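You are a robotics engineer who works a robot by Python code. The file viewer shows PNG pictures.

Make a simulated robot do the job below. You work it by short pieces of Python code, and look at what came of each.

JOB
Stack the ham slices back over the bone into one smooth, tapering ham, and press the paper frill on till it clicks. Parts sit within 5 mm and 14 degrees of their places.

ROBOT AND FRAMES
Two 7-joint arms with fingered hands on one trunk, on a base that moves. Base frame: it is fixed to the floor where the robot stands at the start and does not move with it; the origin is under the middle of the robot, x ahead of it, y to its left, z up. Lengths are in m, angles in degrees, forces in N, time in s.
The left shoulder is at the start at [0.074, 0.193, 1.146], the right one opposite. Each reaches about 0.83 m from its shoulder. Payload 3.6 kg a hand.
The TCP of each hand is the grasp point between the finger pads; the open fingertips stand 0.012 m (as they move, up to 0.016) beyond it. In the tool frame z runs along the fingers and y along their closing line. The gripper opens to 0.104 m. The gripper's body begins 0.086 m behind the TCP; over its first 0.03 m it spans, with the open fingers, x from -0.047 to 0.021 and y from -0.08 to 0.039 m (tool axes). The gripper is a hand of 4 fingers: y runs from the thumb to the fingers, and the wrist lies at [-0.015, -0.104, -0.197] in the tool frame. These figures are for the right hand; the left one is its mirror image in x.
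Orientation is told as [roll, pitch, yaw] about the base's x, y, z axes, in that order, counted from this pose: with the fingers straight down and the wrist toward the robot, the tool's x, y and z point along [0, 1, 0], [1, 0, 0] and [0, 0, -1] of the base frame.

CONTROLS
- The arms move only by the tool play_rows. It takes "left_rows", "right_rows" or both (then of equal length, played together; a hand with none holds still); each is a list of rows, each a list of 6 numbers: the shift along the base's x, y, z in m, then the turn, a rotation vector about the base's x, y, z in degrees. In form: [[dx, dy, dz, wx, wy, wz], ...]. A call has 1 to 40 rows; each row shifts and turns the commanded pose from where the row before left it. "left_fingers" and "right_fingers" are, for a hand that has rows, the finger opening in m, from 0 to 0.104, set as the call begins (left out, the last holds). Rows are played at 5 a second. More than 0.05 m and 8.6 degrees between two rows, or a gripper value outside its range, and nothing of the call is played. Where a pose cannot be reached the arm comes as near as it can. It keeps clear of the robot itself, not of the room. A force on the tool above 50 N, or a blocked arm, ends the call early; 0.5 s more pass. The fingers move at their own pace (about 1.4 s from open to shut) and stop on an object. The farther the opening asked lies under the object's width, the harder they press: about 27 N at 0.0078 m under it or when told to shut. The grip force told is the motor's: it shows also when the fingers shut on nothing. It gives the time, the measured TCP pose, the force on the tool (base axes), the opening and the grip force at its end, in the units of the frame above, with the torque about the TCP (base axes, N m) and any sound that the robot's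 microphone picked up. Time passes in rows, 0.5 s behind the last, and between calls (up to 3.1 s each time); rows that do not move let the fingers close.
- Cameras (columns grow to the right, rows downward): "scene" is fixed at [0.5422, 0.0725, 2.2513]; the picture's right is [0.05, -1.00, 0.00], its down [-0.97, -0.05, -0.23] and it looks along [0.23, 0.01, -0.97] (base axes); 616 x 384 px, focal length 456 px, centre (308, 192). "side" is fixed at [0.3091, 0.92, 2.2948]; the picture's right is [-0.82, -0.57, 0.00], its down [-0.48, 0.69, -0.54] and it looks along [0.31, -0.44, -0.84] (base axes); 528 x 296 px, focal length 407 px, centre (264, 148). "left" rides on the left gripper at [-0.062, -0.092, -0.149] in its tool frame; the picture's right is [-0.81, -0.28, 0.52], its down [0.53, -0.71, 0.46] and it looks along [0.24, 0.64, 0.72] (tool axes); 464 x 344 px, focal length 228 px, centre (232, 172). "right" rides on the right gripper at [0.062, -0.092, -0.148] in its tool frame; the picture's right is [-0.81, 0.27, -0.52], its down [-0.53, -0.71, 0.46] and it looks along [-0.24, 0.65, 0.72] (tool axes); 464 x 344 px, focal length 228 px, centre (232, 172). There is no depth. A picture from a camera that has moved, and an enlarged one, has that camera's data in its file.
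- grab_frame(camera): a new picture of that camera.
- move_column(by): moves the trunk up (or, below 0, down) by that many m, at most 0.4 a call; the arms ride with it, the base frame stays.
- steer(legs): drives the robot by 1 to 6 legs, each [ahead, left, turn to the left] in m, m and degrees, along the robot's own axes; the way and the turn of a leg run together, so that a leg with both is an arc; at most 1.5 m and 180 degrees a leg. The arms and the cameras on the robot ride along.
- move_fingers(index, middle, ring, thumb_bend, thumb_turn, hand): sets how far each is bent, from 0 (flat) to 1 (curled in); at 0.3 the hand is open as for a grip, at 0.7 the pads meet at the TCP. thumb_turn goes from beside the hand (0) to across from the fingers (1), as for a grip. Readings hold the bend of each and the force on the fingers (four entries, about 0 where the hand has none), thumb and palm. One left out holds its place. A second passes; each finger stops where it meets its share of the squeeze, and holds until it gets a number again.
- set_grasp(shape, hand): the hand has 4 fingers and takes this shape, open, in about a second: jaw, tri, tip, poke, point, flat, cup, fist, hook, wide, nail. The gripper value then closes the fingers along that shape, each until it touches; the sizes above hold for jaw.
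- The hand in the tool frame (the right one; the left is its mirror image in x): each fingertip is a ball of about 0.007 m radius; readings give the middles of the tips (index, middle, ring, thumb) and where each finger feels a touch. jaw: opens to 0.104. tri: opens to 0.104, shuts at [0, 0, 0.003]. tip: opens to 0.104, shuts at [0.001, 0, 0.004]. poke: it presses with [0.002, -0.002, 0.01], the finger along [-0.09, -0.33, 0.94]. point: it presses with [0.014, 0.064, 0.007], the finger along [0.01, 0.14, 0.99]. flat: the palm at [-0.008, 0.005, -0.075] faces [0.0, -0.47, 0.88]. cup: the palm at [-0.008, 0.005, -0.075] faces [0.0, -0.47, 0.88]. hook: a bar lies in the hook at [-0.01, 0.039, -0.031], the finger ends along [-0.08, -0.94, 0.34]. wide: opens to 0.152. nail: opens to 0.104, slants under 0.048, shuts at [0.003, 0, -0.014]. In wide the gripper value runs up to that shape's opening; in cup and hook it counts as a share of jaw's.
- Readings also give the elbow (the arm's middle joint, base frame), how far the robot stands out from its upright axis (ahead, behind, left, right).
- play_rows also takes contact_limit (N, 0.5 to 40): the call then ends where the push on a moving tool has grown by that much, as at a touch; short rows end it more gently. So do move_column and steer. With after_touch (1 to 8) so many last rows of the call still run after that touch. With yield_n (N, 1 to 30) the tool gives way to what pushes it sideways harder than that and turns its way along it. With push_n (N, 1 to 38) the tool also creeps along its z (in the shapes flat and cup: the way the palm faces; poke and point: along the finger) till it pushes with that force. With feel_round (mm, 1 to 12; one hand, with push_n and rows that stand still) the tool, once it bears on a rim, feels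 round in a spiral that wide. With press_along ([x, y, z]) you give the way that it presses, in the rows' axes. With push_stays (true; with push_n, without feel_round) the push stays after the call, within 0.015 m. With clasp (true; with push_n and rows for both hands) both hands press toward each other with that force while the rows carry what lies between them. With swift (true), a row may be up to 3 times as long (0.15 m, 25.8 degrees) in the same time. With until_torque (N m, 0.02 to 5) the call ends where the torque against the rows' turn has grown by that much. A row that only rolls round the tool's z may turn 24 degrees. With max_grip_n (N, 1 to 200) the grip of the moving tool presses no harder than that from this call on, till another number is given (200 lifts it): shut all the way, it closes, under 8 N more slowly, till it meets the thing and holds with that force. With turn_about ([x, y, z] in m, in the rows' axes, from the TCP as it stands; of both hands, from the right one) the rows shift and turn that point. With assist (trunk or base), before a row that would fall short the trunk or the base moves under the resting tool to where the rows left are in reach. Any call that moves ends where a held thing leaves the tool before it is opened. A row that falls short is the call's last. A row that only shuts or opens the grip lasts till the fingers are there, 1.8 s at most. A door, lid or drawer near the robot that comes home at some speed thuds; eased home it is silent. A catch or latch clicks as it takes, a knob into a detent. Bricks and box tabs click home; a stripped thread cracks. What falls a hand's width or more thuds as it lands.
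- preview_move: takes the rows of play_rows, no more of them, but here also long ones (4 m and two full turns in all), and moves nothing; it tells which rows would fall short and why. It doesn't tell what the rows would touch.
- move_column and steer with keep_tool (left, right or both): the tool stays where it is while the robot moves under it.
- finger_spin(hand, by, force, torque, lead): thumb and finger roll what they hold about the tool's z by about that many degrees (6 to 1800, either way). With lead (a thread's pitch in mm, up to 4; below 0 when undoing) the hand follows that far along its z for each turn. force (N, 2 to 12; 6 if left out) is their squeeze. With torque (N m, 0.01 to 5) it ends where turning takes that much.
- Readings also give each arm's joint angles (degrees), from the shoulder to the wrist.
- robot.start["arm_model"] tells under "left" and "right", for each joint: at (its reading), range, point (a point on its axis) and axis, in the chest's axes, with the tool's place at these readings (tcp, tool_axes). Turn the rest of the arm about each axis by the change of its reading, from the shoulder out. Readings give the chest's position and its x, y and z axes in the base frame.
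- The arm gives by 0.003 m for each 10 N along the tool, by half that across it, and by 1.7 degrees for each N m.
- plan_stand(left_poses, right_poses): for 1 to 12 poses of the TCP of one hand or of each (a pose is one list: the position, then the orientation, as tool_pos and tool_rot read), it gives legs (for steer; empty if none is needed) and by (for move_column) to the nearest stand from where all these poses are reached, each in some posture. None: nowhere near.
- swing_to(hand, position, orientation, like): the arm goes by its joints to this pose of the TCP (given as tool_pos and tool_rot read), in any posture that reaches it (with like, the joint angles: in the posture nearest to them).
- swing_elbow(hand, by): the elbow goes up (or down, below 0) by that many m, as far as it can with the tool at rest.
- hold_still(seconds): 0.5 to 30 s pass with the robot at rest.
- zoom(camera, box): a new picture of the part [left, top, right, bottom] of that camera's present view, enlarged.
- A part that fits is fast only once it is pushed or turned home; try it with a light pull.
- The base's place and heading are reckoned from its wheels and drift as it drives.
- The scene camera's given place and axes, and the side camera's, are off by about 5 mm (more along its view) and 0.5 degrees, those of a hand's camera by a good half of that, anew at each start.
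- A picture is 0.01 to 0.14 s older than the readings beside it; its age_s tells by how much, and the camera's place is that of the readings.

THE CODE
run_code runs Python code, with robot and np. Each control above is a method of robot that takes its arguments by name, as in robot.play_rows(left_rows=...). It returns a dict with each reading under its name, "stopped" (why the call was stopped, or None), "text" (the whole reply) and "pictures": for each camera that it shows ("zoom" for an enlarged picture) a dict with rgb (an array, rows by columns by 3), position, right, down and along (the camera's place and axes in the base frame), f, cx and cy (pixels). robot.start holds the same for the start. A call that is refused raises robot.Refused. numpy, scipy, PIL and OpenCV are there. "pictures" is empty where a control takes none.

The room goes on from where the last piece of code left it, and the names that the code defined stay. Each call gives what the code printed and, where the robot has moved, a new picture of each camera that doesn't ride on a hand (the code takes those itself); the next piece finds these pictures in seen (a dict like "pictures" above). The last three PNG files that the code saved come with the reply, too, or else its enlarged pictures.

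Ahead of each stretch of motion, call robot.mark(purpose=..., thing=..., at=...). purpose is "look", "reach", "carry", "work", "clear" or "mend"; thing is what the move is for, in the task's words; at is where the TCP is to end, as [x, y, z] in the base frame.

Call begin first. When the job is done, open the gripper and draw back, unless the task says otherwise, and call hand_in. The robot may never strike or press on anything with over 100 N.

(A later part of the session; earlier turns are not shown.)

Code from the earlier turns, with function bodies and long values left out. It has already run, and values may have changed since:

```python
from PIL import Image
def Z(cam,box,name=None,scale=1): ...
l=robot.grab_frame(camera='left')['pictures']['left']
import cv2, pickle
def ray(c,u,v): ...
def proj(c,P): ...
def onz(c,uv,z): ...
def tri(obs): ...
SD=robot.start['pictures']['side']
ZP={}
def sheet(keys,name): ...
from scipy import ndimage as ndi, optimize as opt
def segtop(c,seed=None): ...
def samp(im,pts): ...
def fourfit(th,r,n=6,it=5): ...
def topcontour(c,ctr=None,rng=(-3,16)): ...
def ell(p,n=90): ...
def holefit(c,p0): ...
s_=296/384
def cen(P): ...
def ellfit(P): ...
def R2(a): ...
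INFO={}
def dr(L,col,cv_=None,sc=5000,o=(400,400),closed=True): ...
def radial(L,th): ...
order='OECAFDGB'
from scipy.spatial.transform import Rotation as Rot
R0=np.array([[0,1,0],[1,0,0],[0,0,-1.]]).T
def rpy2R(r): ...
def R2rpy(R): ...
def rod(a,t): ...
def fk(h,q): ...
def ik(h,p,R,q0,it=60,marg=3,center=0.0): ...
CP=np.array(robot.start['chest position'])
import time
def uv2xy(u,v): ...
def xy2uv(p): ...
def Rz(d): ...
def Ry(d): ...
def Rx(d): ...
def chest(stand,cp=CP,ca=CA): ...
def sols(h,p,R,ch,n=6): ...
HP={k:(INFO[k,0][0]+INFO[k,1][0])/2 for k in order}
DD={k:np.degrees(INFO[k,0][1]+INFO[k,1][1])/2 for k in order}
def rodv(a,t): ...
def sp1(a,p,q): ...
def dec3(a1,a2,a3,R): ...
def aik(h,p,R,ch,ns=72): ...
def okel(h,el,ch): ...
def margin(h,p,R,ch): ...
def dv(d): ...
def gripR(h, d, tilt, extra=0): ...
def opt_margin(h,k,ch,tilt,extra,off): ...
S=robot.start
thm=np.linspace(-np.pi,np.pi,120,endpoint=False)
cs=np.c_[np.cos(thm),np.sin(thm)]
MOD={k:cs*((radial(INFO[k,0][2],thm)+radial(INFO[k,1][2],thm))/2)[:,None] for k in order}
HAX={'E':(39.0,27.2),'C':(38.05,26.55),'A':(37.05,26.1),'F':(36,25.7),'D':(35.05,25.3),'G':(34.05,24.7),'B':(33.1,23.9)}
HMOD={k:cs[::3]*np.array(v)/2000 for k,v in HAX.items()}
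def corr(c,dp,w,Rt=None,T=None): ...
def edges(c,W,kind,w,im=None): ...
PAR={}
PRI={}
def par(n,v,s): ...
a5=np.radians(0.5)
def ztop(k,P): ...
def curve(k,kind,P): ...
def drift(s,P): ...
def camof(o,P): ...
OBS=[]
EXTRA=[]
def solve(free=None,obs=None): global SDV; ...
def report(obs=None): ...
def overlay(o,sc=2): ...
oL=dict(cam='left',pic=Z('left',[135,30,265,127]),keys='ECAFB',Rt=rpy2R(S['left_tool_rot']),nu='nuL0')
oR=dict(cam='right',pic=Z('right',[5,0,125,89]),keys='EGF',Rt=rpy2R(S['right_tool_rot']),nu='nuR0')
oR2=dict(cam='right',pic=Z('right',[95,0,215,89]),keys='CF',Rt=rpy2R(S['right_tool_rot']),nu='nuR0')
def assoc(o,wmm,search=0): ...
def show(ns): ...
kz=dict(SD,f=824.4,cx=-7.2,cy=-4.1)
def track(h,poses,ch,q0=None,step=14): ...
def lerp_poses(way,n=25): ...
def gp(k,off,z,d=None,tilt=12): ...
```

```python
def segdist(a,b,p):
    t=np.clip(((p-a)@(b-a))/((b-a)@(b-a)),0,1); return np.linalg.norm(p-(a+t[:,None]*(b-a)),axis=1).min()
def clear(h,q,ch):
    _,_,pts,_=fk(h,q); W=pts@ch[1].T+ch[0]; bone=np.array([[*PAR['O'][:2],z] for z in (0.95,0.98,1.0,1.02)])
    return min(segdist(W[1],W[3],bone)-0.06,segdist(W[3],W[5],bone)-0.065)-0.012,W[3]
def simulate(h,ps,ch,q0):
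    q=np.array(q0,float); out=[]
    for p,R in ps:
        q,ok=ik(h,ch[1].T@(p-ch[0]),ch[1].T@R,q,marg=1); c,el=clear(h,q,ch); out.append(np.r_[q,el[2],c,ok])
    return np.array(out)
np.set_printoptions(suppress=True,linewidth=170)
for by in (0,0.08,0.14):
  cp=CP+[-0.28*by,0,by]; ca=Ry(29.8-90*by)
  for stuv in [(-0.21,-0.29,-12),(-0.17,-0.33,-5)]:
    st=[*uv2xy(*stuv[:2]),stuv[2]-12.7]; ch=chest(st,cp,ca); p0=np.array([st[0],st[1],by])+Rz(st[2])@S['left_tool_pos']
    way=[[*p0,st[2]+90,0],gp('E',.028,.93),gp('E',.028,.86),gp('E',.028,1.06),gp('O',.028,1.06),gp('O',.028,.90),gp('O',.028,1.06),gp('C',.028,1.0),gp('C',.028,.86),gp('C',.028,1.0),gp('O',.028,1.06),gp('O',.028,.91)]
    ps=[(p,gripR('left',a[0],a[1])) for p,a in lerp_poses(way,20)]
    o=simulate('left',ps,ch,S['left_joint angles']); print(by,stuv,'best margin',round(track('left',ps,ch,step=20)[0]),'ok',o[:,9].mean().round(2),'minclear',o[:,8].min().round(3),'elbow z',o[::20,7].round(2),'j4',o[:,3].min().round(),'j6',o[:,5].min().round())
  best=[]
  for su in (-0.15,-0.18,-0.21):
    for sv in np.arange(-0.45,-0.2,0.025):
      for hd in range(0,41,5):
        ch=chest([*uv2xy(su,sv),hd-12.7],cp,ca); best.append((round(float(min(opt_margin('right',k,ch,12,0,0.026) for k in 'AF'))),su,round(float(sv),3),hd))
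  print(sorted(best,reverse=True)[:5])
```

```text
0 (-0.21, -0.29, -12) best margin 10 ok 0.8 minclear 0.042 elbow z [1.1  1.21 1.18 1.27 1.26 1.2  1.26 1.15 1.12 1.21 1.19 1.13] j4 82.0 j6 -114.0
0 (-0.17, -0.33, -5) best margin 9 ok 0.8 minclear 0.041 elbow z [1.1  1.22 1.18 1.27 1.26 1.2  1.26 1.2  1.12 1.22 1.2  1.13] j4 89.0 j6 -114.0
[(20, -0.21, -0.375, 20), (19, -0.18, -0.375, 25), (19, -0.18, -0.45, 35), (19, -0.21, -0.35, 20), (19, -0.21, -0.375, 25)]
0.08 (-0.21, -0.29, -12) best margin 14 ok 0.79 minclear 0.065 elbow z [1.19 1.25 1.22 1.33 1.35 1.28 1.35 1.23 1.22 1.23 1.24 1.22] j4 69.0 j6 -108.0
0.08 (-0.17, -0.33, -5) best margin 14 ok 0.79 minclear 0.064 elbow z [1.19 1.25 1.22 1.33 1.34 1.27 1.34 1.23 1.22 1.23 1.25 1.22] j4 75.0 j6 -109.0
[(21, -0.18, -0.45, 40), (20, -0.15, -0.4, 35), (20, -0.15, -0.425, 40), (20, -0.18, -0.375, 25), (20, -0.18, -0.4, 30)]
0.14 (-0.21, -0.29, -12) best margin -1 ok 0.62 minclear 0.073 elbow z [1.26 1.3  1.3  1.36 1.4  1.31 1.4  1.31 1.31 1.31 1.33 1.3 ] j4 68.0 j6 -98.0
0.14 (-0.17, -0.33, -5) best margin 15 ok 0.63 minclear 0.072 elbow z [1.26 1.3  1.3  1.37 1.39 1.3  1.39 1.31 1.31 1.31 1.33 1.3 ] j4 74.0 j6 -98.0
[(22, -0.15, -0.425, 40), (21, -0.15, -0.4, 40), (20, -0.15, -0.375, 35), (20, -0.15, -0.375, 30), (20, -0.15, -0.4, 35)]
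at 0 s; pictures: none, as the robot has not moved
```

```python
KEYS=['tool_pos','tool_rot','contact_force','ft_torque','gripper_width','grasp_force','bend','finger forces','fingertips','joint angles','elbow']
def rep(r,h=None,keys=KEYS):
    global LAST; LAST=r
    print('t',r.get('time'),'stopped:',r.get('stopped'))
    known=set(a+'_'+k for a in('left','right') for k in KEYS+['shape'])|{'stopped','text','time','pictures','stands out','chest axes','trunk travel left (down, up)','robot x, y, heading','chest position'}
    for hh in ([h] if h else ['left','right']):
        print(hh,'; '.join('%s %s'%(k,r.get(hh+'_'+k)) for k in keys))
    print('base',r.get('robot x, y, heading'),'chest',r.get('chest position'),{k:v for k,v in r.items() if k not in known})
robot.mark(purpose='reach',thing='largest ham slice',at=gp('E',.028,.862)[:3])
r=robot.move_column(by=0.08); print(r['text']); LAST=r
```

```text
time: 1.5
left_tool_pos: [0.3403, 0.3725, 1.191]
left_tool_rot: [-0.1, 0.2, -0.2]
left_contact_force: [-0.3, 0.2, -0.3]
left_ft_torque: [0.01, -0.01, -0.04]
left_gripper_width: 0.1039
left_grasp_force: 0.0
left_shape: jaw
left_bend: [0.3, 0.3, 0.3, 0.3, 0.97]
left_finger forces: [0.0, 0.0, 0.0, 0.1, 0.0, 0.1]
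left_fingertips: [[-0.0063, 0.0582, 0.0026], [0.0115, 0.0593, 0.0041], [0.0284, 0.06, 0.0001], [-0.0002, -0.0596, 0.0022]]
left_joint angles: [26.0, 75.3, 44.6, 129.4, 87.2, -106.1, 29.8]
left_elbow: [0.0826, 0.4982, 1.1736]
right_tool_pos: [0.3534, 0.0358, 1.2276]
right_tool_rot: [-0.1, 0.1, 0.0]
right_contact_force: [0.2, -0.2, -0.2]
right_ft_torque: [-0.01, -0.01, 0.04]
right_gripper_width: 0.1035
right_grasp_force: 0.1
right_shape: jaw
right_bend: [0.3, 0.3, 0.3, 0.3, 0.97]
right_finger forces: [0.0, 0.1, 0.0, 0.0, 0.0, 0.0]
right_fingertips: [[0.006, 0.0576, 0.0034], [-0.0111, 0.0592, 0.0037], [-0.0278, 0.059, -0.0002], [0.0003, -0.059, 0.0015]]
right_joint angles: [133.3, 14.5, -67.9, 120.4, -94.5, 113.1, -78.0]
right_elbow: [0.3372, -0.2447, 1.3523]
trunk travel left (down, up): [-0.459, 0.077]
robot x, y, heading: [-0.0013, 0.0014, 0.1]
stands out: [0.43, 0.26, 0.57, 0.313]
chest position: [0.0362, -0.0001, 1.2389]
chest axes: [[0.9268, 0.0, -0.3755], [0.0, 1.0, -0.0001], [0.3755, 0.0001, 0.9268]]
at 2 s; pictures: scene, side
```

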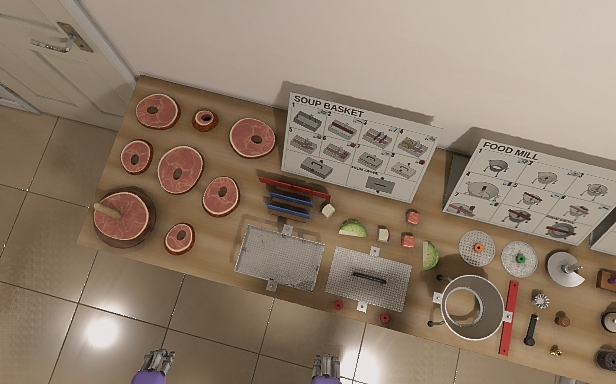

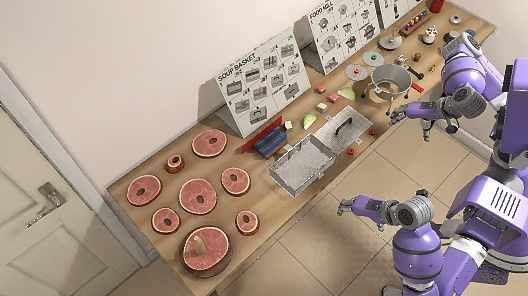

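```python
from scipy.spatial.transform import Slerp
CP=np.array(r['chest position'])-[-0.0013,0.0014,0];CA=np.array(r['chest axes']).T
def cur(h,r=None):
    r=r or LAST; return np.array(r[h+'_tool_pos']),rpy2R(r[h+'_tool_rot'])
def densify(way,blend=0.03,vmax=0.04,wmax=7.5):
    P=[];Rs=[]
    for (p0,Ra),(p1,Rb) in zip(way[:-1],way[1:]):
        p0=np.array(p0);p1=np.array(p1); rv=Rot.from_matrix(Rb@Ra.T).as_rotvec()
        n=max(1,int(np.ceil(20*max(np.linalg.norm(p1-p0)/vmax,np.degrees(np.linalg.norm(rv))/wmax))))
        for t in np.arange(n)/n: P.append(p0+(p1-p0)*t); Rs.append(Rot.from_rotvec(rv*t).as_matrix()@Ra)
    P.append(np.array(way[-1][0]));Rs.append(way[-1][1]); return np.array(P),np.array(Rs)
def mkrows(way,vmax=0.04,wmax=7.5,smooth=2.0,n=None):
    P,Rs=densify(way,vmax=vmax,wmax=wmax); k=max(1,int(smooth*20)); 
    Pp=np.r_[np.repeat(P[:1],k,0),P,np.repeat(P[-1:],k,0)]; Rp=np.r_[np.repeat(Rs[:1],k,0),Rs,np.repeat(Rs[-1:],k,0)].reshape(-1,9)
    ker=np.ones(k+1)/(k+1); f=lambda X:np.stack([np.convolve(X[:,j],ker,'valid') for j in range(X.shape[1])],1)
    P=f(Pp); Rm=f(Rp).reshape(-1,3,3); U,_,V=np.linalg.svd(Rm); Rm=U@V
    n=n or int(np.ceil((len(P)-1)/20)); idx=np.round(np.linspace(0,len(P)-1,n+1)).astype(int); P=P[idx];Rm=Rm[idx]
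    return [[*map(float,P[i+1]-P[i]),*map(float,np.degrees(Rot.from_matrix(Rm[i+1]@Rm[i].T).as_rotvec()))] for i in range(n)]
def longrows(way):
    return [[*map(float,np.array(b[0])-a[0]),*map(float,np.degrees(Rot.from_matrix(b[1]@a[1].T).as_rotvec()))] for a,b in zip(way[:-1],way[1:])]
def W(h,g): return np.array(g[:3]),gripR(h,g[3],g[4])
def asif(st,pose):
    b=LAST['robot x, y, heading']; Rb=Rz(b[2]-st[2]); return np.r_[b[:2],0]+Rb@(pose[0]-np.r_[st[:2],0]),Rb@pose[1]
for stuv in [(-0.21,-0.29,-12),(-0.18,-0.31,-8),(-0.17,-0.33,-5),(-0.19,-0.33,-12)]:
    st=[*uv2xy(*stuv[:2]),stuv[2]-12.7]
    way=[gp('E',.028,.95),gp('E',.028,.86),gp('E',.028,1.0),gp('O',.028,1.06),gp('O',.028,.90),gp('O',.028,1.06),gp('E',.028,1.07),gp('C',.028,1.0),gp('C',.028,.86),gp('C',.028,1.0),gp('E',.028,1.07),gp('O',.028,1.06),gp('O',.028,.91),gp('O',.028,1.06)]
    ps=[cur('left')]+[asif(st,W('left',g)) for g in way]
    print(stuv,robot.preview_move(left_rows=longrows(ps))['text'].split('\n')[0])
for tgt in ([0.33,-0.30,1.2],[0.36,-0.25,1.2]):
    print(robot.preview_move(right_rows=longrows([cur('right'),(np.array(tgt),R0)]))['text'].split('\n')[0])
```

```text
(-0.21, -0.29, -12) every row is in reach
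(-0.18, -0.31, -8) every row is in reach
(-0.17, -0.33, -5) every row is in reach
(-0.19, -0.33, -12) every row is in reach
every row is in reach
every row is in reach
at 2 s; pictures: scene, side
```

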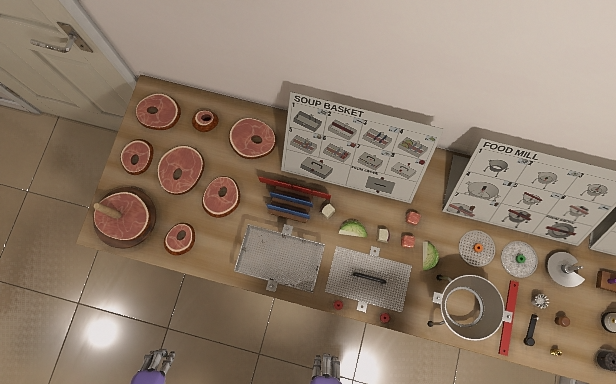

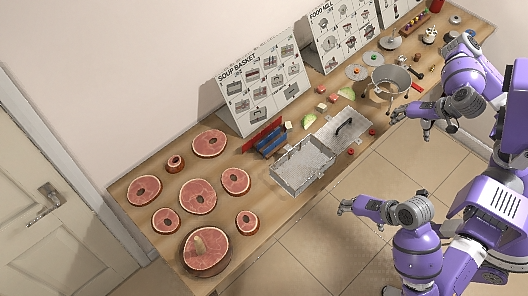

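```python
for k in order: HP[k]=PAR[k][:2].copy();DD[k]=np.degrees(PAR[k][2])
res=[]
for su in (-0.10,-0.13,-0.16,-0.19):
  for sv in np.arange(-0.45,-0.1,0.025):
    for hd in range(-15,41,5):
        st=[*uv2xy(su,sv),hd-12.7]; ch=chest(st,CP,CA)
        mc=opt_margin('left','C',ch,12,0,0.028); ma=opt_margin('right','A',ch,12,0,0.026)
        res.append((round(min(mc,ma),1),round(mc,1),round(ma,1),su,round(sv,3),hd))
for su in (-0.1,-0.13,-0.16,-0.19):
    print(su,np.arange(-0.45,-0.1,0.025)[::-1].round(3))
    for hd in range(-15,41,5):
        print('%4d'%hd,' '.join(''.join('.' if m<0 else str(min(9,int(m//3))) for m in r[1:3]) for r in sorted([r for r in res if r[3]==su and r[5]==hd],key=lambda r:-r[4])))
```

```text
-0.1 [-0.125 -0.15  -0.175 -0.2   -0.225 -0.25  -0.275 -0.3   -0.325 -0.35  -0.375 -0.4   -0.425 -0.45 ]
 -15 4. 3. 2. 1. 0. .. .. .. .. .. .. .. .. ..
 -10 .. .. 3. 2. 1. 0. 0. .. .. .. .. .. .. 0.
  -5 .. .. .. 3. 2. 2. 1. 0. 0. 0. 0. 0. 0. 1.
   0 .. .. .. .. .. 3. 2. 2. 1. 1. 1. 1. 1. 2.
   5 .. .. .. .. .. .. 3. 3. 2. 2. 2. 2. 2. 3.
  10 .. .. .. .. .. .. .. .. 4. 3. 3. 3. 3. 4.
  15 .. .. .. .. .. .. .. .. .. 5. 5. 5. 5. 5.
  20 .. .. .. .. .. .. .. .. .. .. .. 6. 6. 5.
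  25 .. .. .. .. .. .. .. .. .. .. .. .. .. 5.
  30 .. .. .. .. .. .. .. .. .. .. .. .. .. ..
  35 .. .. .. .. .. .. .. .. .. .. .. .. .. ..
  40 .. .. .. .. .. .. .. .. .1 .0 .0 .. .. ..
-0.13 [-0.125 -0.15  -0.175 -0.2   -0.225 -0.25  -0.275 -0.3   -0.325 -0.35  -0.375 -0.4   -0.425 -0.45 ]
 -15 .. 5. 4. 3. 2. 1. 0. 0. 0. 0. 0. 0. 0. 1.
 -10 .. .. 5. 4. 3. 2. 2. 1. 1. 1. 1. 1. 1. 2.
  -5 .. .. .. .. 4. 3. 3. 2. 2. 2. 2. 2. 2. 3.
   0 .. .. .. .. .. 5. 4. 4. 3. 3. 3. 3. 3. 4.
   5 .. .. .. .. .. .. .. 5. 4. 4. 4. 4. 4. 5.
  10 .. .. .. .. .. .. .. .. .. 6. 5. 5. 5. 5.
  15 .. .. .. .. .. .. .. .. .. .. 6. 6. 5. 4.
  20 .. .. .. .. .. .. .0 .. .. .. .. .. 5. 5.
  25 .. .. .. .. .. .. .0 .1 .0 .. .. .. .. ..
  30 .. .. .. .. .. .. .. .1 .2 .1 .. .. .. ..
  35 .. .. .. .. .. .. .. .0 .1 .3 .2 .1 .. ..
  40 .. .. .. .. .. .. .. .. .1 .2 .4 .4 .3 .2
-0.16 [-0.125 -0.15  -0.175 -0.2   -0.225 -0.25  -0.275 -0.3   -0.325 -0.35  -0.375 -0.4   -0.425 -0.45 ]
 -15 .. .. 6. 5. 4. 3. 2. 2. 2. 2. 2. 2. 2. 3.
 -10 .. .. .. 6. 5. 4. 4. 3. 3. 3. 3. 3. 3. 4.
  -5 .. .. .. .. .. 6. 5. 4. 4. 4. 4. 4. 4. 5.
   0 .. .. .. .. .1 .. 6. 6. 5. 5. 5. 5. 5. 6.
   5 .. .. .. .. .0 .2 .. .. 7. 6. 5. 5. 5. 6.
  10 .. .. .. .. .. .1 .2 .. .. .. 6. 5. 4. 4.
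  15 .. .. .. .. .. .0 .2 .3 .. .. .. .. 5. 5.
  20 .. .. .. .. .. .. .1 .2 .3 .. .. .. .. ..
  25 .. .. .. .. .. .. .0 .2 .3 .4 .2 .. .. ..
  30 .. .. .. .. .. .. .. .1 .2 .4 .4 .3 .. ..
  35 .. .. .. .. .. .. .. .0 .1 .3 .5 .6 .5 .2
  40 .. .. .. .. .. .. .. .. .0 .2 .4 .6 .7 .6
-0.19 [-0.125 -0.15  -0.175 -0.2   -0.225 -0.25  -0.275 -0.3   -0.325 -0.35  -0.375 -0.4   -0.425 -0.45 ]
 -15 .. .. .. 7. 6. 5. 5. 4. 4. 4. 4. 4. 4. 5.
 -10 .. .. .. .. 7. 6. 6. 5. 5. 5. 5. 5. 5. 6.
  -5 .. .. .. .. .. .. 7. 7. 6. 6. 6. 6. 7. 6.
   0 .. .. .. .. .. .. .. 6. 6. 6. 5. 6. 6. 6.
   5 .. .. .. .. .1 .. .. .. .. 6. 5. 4. 5. 5.
  10 .. .. .. .. .0 .2 .3 .. .. .. .. .. 5. 4.
  15 .. .. .. .. .. .1 .2 .4 .. .. .. .. .. ..
  20 .. .. .. .. .. .0 .1 .3 .5 .5 .. .. .. ..
  25 .. .. .. .. .. .. .0 .2 .4 .6 .6 .. .. ..
  30 .. .. .. .. .. .. .. .1 .3 .4 .6 .6 .. ..
  35 .. .. .. .. .. .. .. .0 .2 .3 .5 .7 .6 ..
  40 .. .. .. .. .. .. .. .. .0 .2 .4 .6 .8 .6
at 2 s; pictures: none, as the robot has not moved
```

```python
def leg_to(st):
    b=LAST['robot x, y, heading']; d=R2(-np.radians(b[2]))@(np.array(st[:2])-b[:2]); t=np.radians(st[2]-b[2])
    V=np.array([[np.sin(t),-(1-np.cos(t))],[1-np.cos(t),np.sin(t)]])/t if abs(t)>1e-4 else np.eye(2)
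    return [*map(float,np.linalg.solve(V,d)),float(np.degrees(t))]
ST1=[*uv2xy(-0.19,-0.33),-17.7]; lg=leg_to(ST1); print(ST1,lg)
r=robot.steer(legs=[lg]); rep(r)
```

```text
[np.float64(0.4080991892138509), np.float64(0.5058443793249064), -17.7] [0.3287274223455634, 0.5634014932341316, -17.8]
t 7.0 stopped: None
left tool_pos [0.8459, 0.7651, 1.1923]; tool_rot [0.0, 0.1, -17.2]; contact_force [-1.0, -1.2, 0.0]; ft_torque [-0.03, 0.02, 0.01]; gripper_width 0.1039; grasp_force 0.1; bend [0.3, 0.3, 0.3, 0.3, 0.97]; finger forces [0.0, 0.1, 0.0, 0.0, 0.0, 0.1]; fingertips [[-0.0063, 0.0582, 0.0026], [0.0115, 0.0593, 0.0041], [0.0284, 0.06, 0.0001], [-0.0002, -0.0596, 0.0022]]; joint angles [26.1, 75.4, 44.7, 129.4, 87.3, -106.2, 29.8]; elbow [0.6357, 0.9619, 1.173]
right tool_pos [0.7585, 0.4384, 1.2293]; tool_rot [-0.1, 0.1, -17.2]; contact_force [0.0, -0.4, -0.7]; ft_torque [0.02, -0.05, 0.01]; gripper_width 0.1035; grasp_force 0.0; bend [0.3, 0.3, 0.3, 0.3, 0.97]; finger forces [0.0, 0.0, 0.0, 0.0, 0.1, 0.0]; fingertips [[0.006, 0.0576, 0.0034], [-0.0111, 0.0592, 0.0037], [-0.0278, 0.059, -0.0002], [0.0003, -0.059, 0.0015]]; joint angles [133.5, 14.4, -67.8, 120.4, -94.4, 113.1, -77.9]; elbow [0.6598, 0.1766, 1.3539]
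base [0.4104, 0.5119, -17.2] chest [0.4445, 0.4987, 1.238] {}
at 7 s; pictures: scene, side
```

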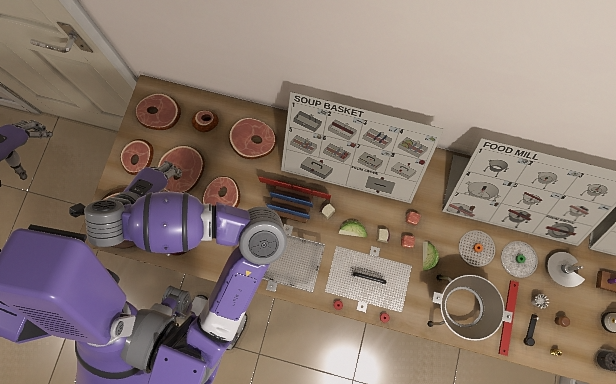

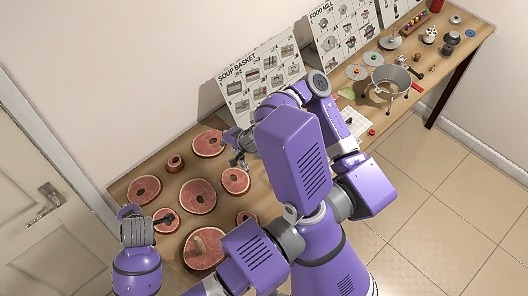

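```python
STAND='s1'; par('s1',[0,0,0],[.012,.012,.02]); NU=[0]
def handobs(h,keys,search=12,zoom=True,add=True,pad=6):
    g=robot.grab_frame(camera=h); pic=g['pictures'][h]; Rt=cur(h)[1]
    NU[0]+=1; nu='nu%d'%NU[0]; par(nu,[0]*6,[.0006]*3+[.0015]*3)
    o0=dict(cam=h,pic=pic,keys='',Rt=Rt,stand=STAND,nu=nu,m=[]); c=camof(o0,PAR); out=[]
    for k in keys:
        Wc=curve(k,'top',PAR)
        if ((Wc-c['position'])@c['along']).min()<0.03: continue
        P=proj(c,Wc); ins=(P[:,0]>0)&(P[:,0]<464)&(P[:,1]>0)&(P[:,1]<344)
        if ins.mean()<0.4: continue
        box=[max(0,P[:,0].min()-pad),max(0,P[:,1].min()-pad),min(464,P[:,0].max()+pad),min(344,P[:,1].max()+pad)]
        o=dict(o0,pic=Z(h,[int(b) for b in box]),keys=k); assoc(o,1.5,0) if not search else assoc_s(o,search); out.append(o)
    return dict(o0,keys=keys),out
def assoc_s(o,search):
    c=camof(o,PAR); k=o['keys']; Wc=curve(k,'top',PAR); pxmm=c['f']/np.median((Wc-c['position'])@c['along'])/1000
    rgb=cv2.GaussianBlur(c['rgb'].astype(np.float32),(0,0),1.5); g=(rgb[...,1]+rgb[...,2])/2
    P=proj(c,Wc); t=np.roll(P,-1,0)-np.roll(P,1,0); N=np.c_[t[:,1],-t[:,0]]; N/=np.linalg.norm(N,axis=1)[:,None]
    if ((P-P.mean(0))*N).sum()<0: N=-N
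    r=int(search*pxmm); stp=max(1,r//20); sh=np.array([(i,j) for i in range(-r,r+1,stp) for j in range(-r,r+1,stp)])
    Q=P[None]+sh[:,None]-.5; sc=np.clip(samp(g,Q-2*N)-samp(g,Q+2*N),-20,60).sum(1); b=sh[np.argmax(sc)]
    c2=dict(c,cx=c['cx']+b[0],cy=c['cy']+b[1]); o['m']=[]
    for kind in (('top','hole') if k!='O' else ('top',)):
        i,E,N=edges(c2,curve(k,kind,PAR),kind,max(3,2*pxmm))
        if len(i)>10: o['m'].append((k,kind,i,E,N))
def mosaic(ims,cols=3,w=464,h=344):
    ims=[cv2.resize(i,(w,h),interpolation=cv2.INTER_AREA) for i in ims]
    while len(ims)%cols: ims.append(np.zeros_like(ims[0]))
    return np.vstack([np.hstack(ims[i:i+cols]) for i in range(0,len(ims),cols)])
fl,ol=handobs('left',order); fr,orr=handobs('right',order)
Image.fromarray(np.hstack([overlay(fl),overlay(fr)])).save('a.png')
Image.fromarray(mosaic([overlay(o) for o in ol+orr],4)).save('b.png')
```

```text
at 7 s; pictures: a.png, b.png
```

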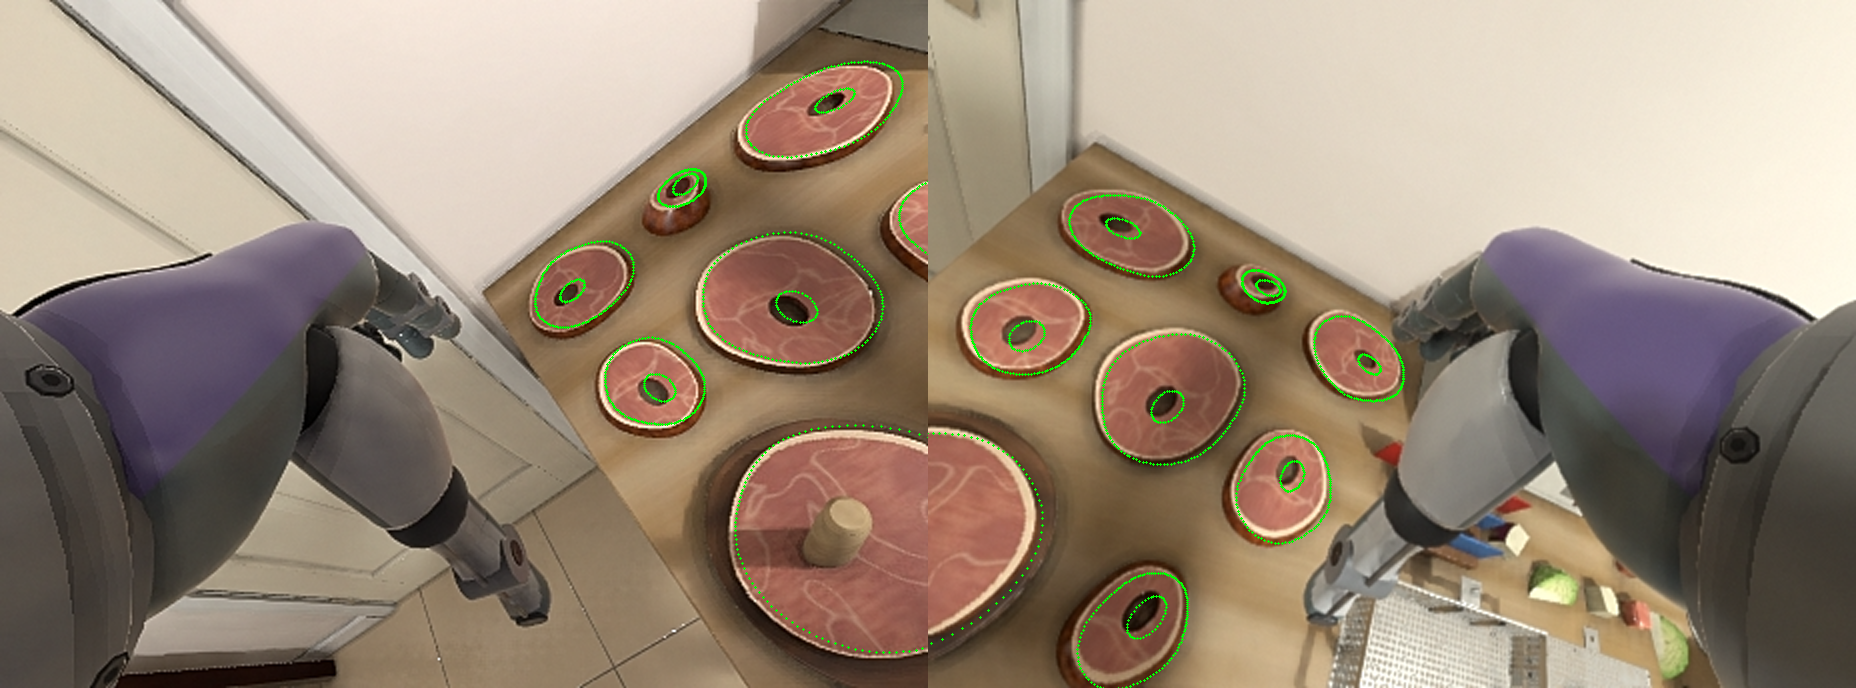

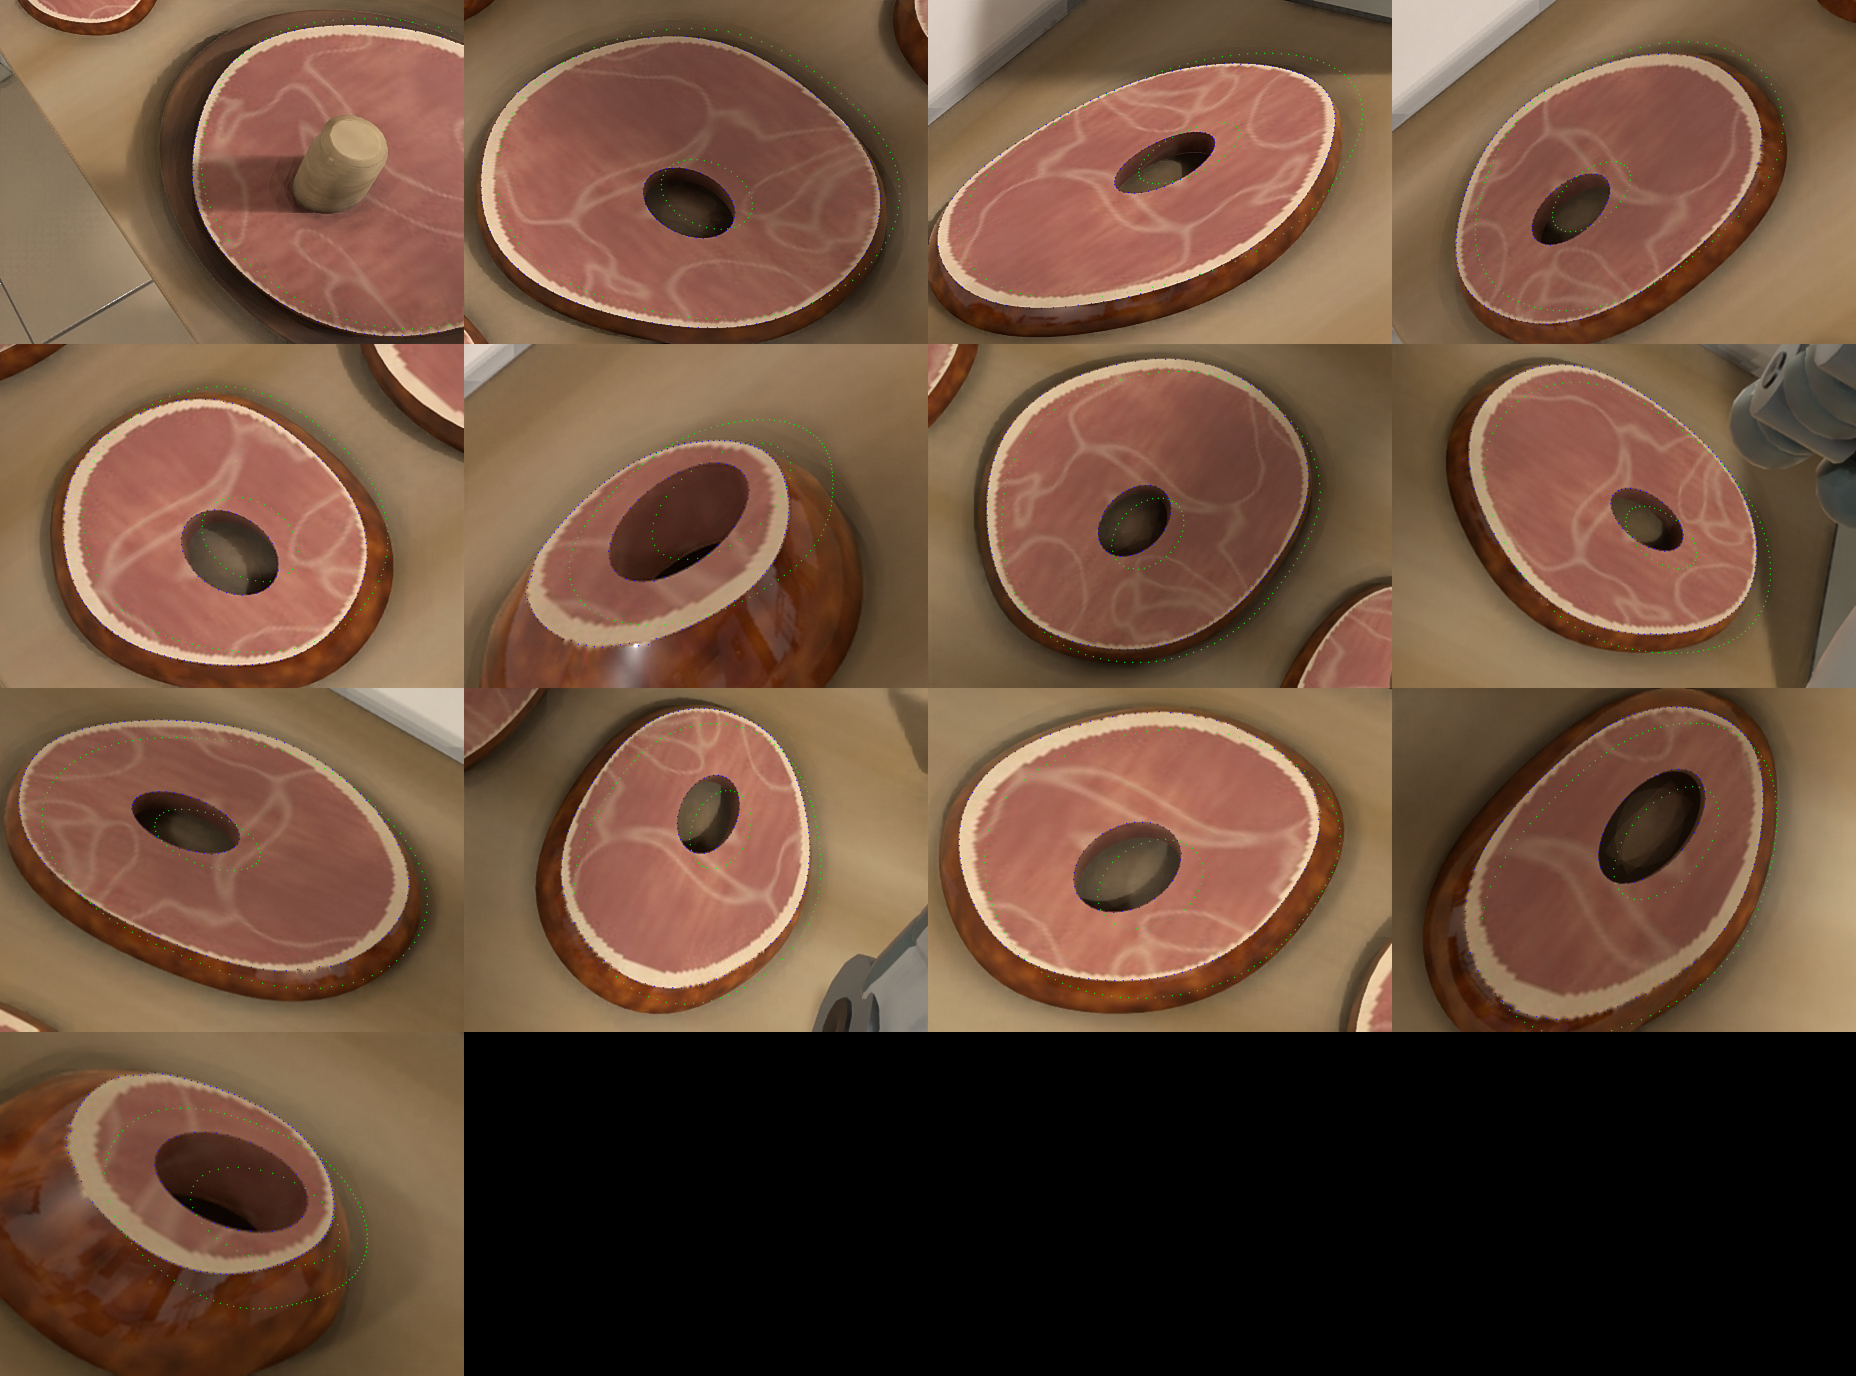

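```python
t=time.time()
OBS+=ol+orr; solve()
for o in ol+orr: assoc(o,1.2)
solve(); report(ol+orr); show(['scene','side','left','right','zt','sc','dz','s1']+list(order)); print(time.time()-t)
# bone overlay
def circ(c0,a,b,z,ph=0,n=40):
    t=np.linspace(0,2*np.pi,n,endpoint=False); return np.c_[np.c_[a*np.cos(t),b*np.sin(t)]@R2(ph).T+c0[:2],np.full(n,z)]
bl=dict(ol[0]); cams=[camof(OBS[0],PAR),camof(OBS[1],PAR),camof(bl,PAR)]
Pb,e=tri([(cams[0],157,133),(cams[1],(587-416)*s_+70,(485-384)*s_),(cams[2],355,138)]); print(Pb,e)
ims=[]
for c in cams:
    ctr=proj(c,[[*PAR['O'][:2],0.98]])[0]; x0,y0=int(ctr[0]-110),int(ctr[1]-100); x0=max(x0,0);y0=max(y0,0)
    im=cv2.resize(c['rgb'][y0:y0+200,x0:x0+220],None,fx=3,fy=3,interpolation=cv2.INTER_CUBIC)
    for (a_,b_,z) in [(0.008,0.008,Pb[2]),(0.0155,0.0108,1.0),(0.0185,0.0125,ztop('O',PAR))]:
        for p in (proj(c,circ(PAR['O'],a_,b_,z,PAR['O'][2]))-[x0,y0])*3: cv2.circle(im,(int(p[0]),int(p[1])),1,(0,255,0),-1)
    ims.append(im)
Image.fromarray(np.hstack(ims)).save('a.png')
```

```text
left [('Ot', 85, 0.3)]
left [('Et', 120, 0.24), ('Eh', 40, 0.23)]
left [('Ct', 120, 0.28), ('Ch', 40, 0.28)]
left [('At', 120, 0.34), ('Ah', 40, 0.34)]
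left [('Dt', 120, 0.2), ('Dh', 40, 0.43)]
left [('Bt', 118, 0.27), ('Bh', 40, 0.83)]
right [('Et', 120, 0.23), ('Eh', 40, 0.24)]
right [('Ct', 120, 0.16), ('Ch', 40, 0.13)]
right [('At', 120, 0.29), ('Ah', 40, 0.21)]
right [('Ft', 120, 0.25), ('Fh', 40, 0.26)]
right [('Dt', 120, 0.14), ('Dh', 40, 0.39)]
right [('Gt', 120, 0.22), ('Gh', 40, 0.53)]
right [('Bt', 118, 0.28), ('Bh', 40, 0.76)]
scene [-0.0063 -0.0027  0.0064  0.0015 -0.0008  0.0041] +- [0.0023 0.0021 0.0035 0.001  0.0012 0.0024]
side [-0.0025  0.0009  0.0005  0.001  -0.0007  0.004 ] +- [0.0025 0.0031 0.0036 0.001  0.001  0.0024]
left [ 0.0006  0.0028  0.0024  0.0052 -0.0023  0.0024] +- [0.0016 0.0016 0.0018 0.0013 0.0012 0.0024]
right [ 0.0001  0.0005 -0.0015 -0.0015  0.0038 -0.0001] +- [0.0017 0.0016 0.0017 0.0013 0.0013 0.0024]
zt [0.8708] +- [0.0028]
sc [1.0031] +- [0.0037]
dz [0.0318 0.0139] +- [0.0003 0.0001]
s1 [-0.0023 -0.0062 -0.0086] +- [0.0021 0.0021 0.0018]
O [ 0.753   0.6651 -1.7778] +- [0.0025 0.0024 0.0066]
E [ 0.8972  0.5046 -0.311 ] +- [0.0028 0.0023 0.0042]
C [1.0261 0.2648 1.2312] +- [0.0031 0.0023 0.005 ]
A [ 1.1076  0.6127 -1.6329] +- [0.0035 0.0028 0.0051]
F [0.8481 0.3565 2.8129] +- [0.0026 0.0021 0.0054]
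D [ 0.937   0.6461 -0.0849] +- [0.003  0.0026 0.0049]
G [0.7045 0.4695 2.5891] +- [0.0023 0.002  0.0061]
B [1.0855 0.4306 1.6278] +- [0.0034 0.0025 0.008 ]
14.996625423431396
[0.75267732 0.66458986 1.03015773] [np.float64(0.0004658436730414734), np.float64(0.0002965562105383448), np.float64(0.0007159653025867675)]
at 7 s; pictures: a.png
```

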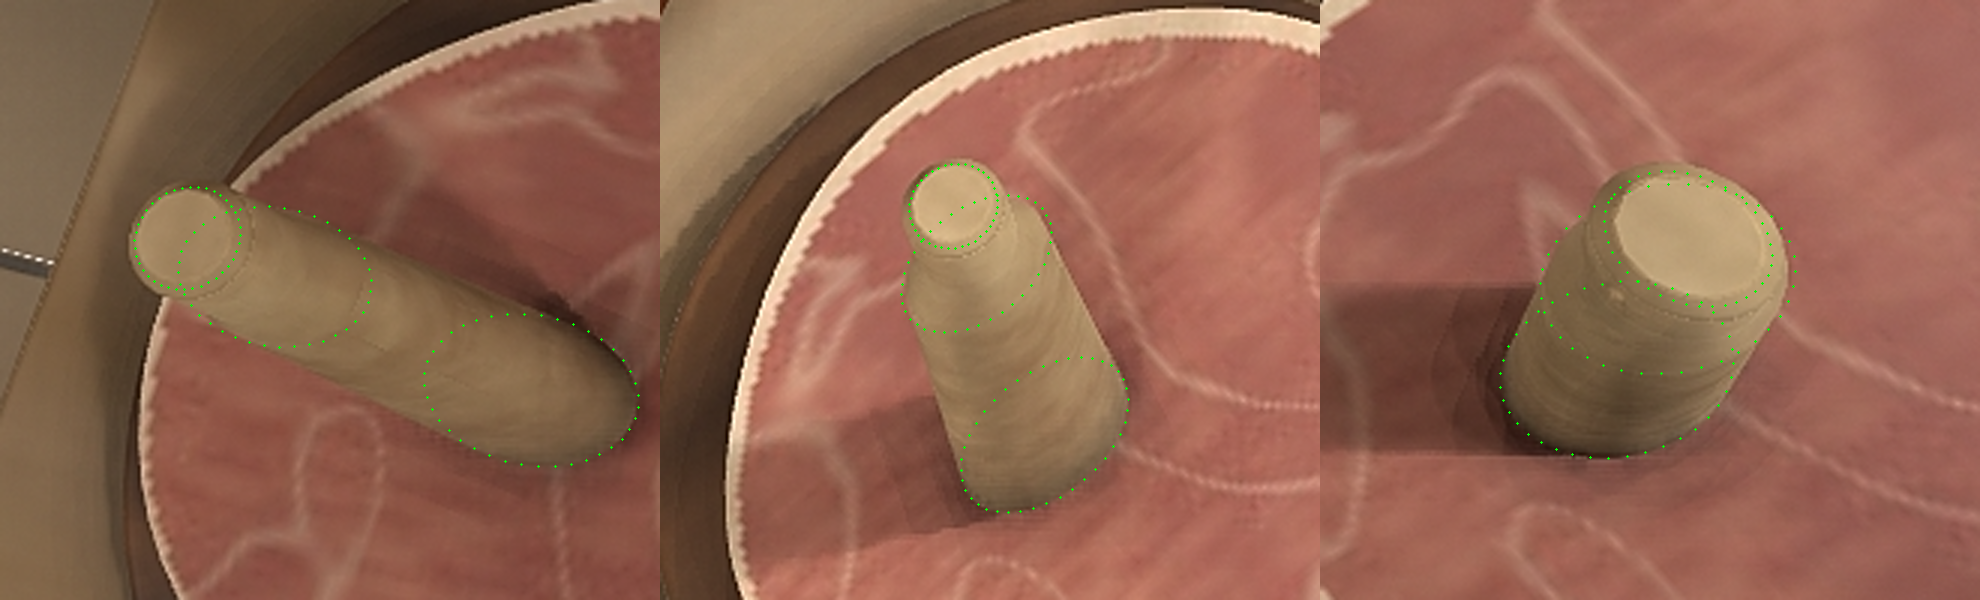

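```python
def toread(p,R):
    T=drift(STAND,PAR); return T[0].T@(np.array(p)-T[1]),T[0].T@R
def toworld(p,R):
    T=drift(STAND,PAR); return T[0]@np.array(p)+T[1],T[0]@R
r=robot.set_grasp(shape='wide',hand='left'); rep(r,'left')
Image.fromarray(robot.grab_frame(camera='left')['pictures']['left']['rgb']).resize((928,688),Image.LANCZOS).save('a.png')
a=Z('scene',[0,110,90,190],'b.png',1.5)
```

```text
t 7.9 stopped: None
left tool_pos [0.8448, 0.7645, 1.1919]; tool_rot [0.0, 0.1, -17.2]; contact_force [-0.2, -0.6, -0.4]; ft_torque [-0.01, -0.02, 0.02]; gripper_width 0.1479; grasp_force 0.1; bend [0.15, 0.18, 0.16, 0.0, 1.0]; finger forces [0.0, 0.1, 0.0, 0.0, 0.0, 0.0]; fingertips [[-0.0057, 0.0819, -0.0145], [0.0103, 0.0799, -0.0106], [0.0285, 0.0801, -0.0133], [0.0015, -0.0831, -0.0137]]; joint angles [26.1, 75.4, 44.7, 129.4, 87.3, -106.2, 29.8]; elbow [0.6332, 0.9645, 1.1736]
base [0.4106, 0.512, -17.2] chest [0.4452, 0.4998, 1.2393] {}
at 8 s; pictures: scene, side, a.png, b.png
```

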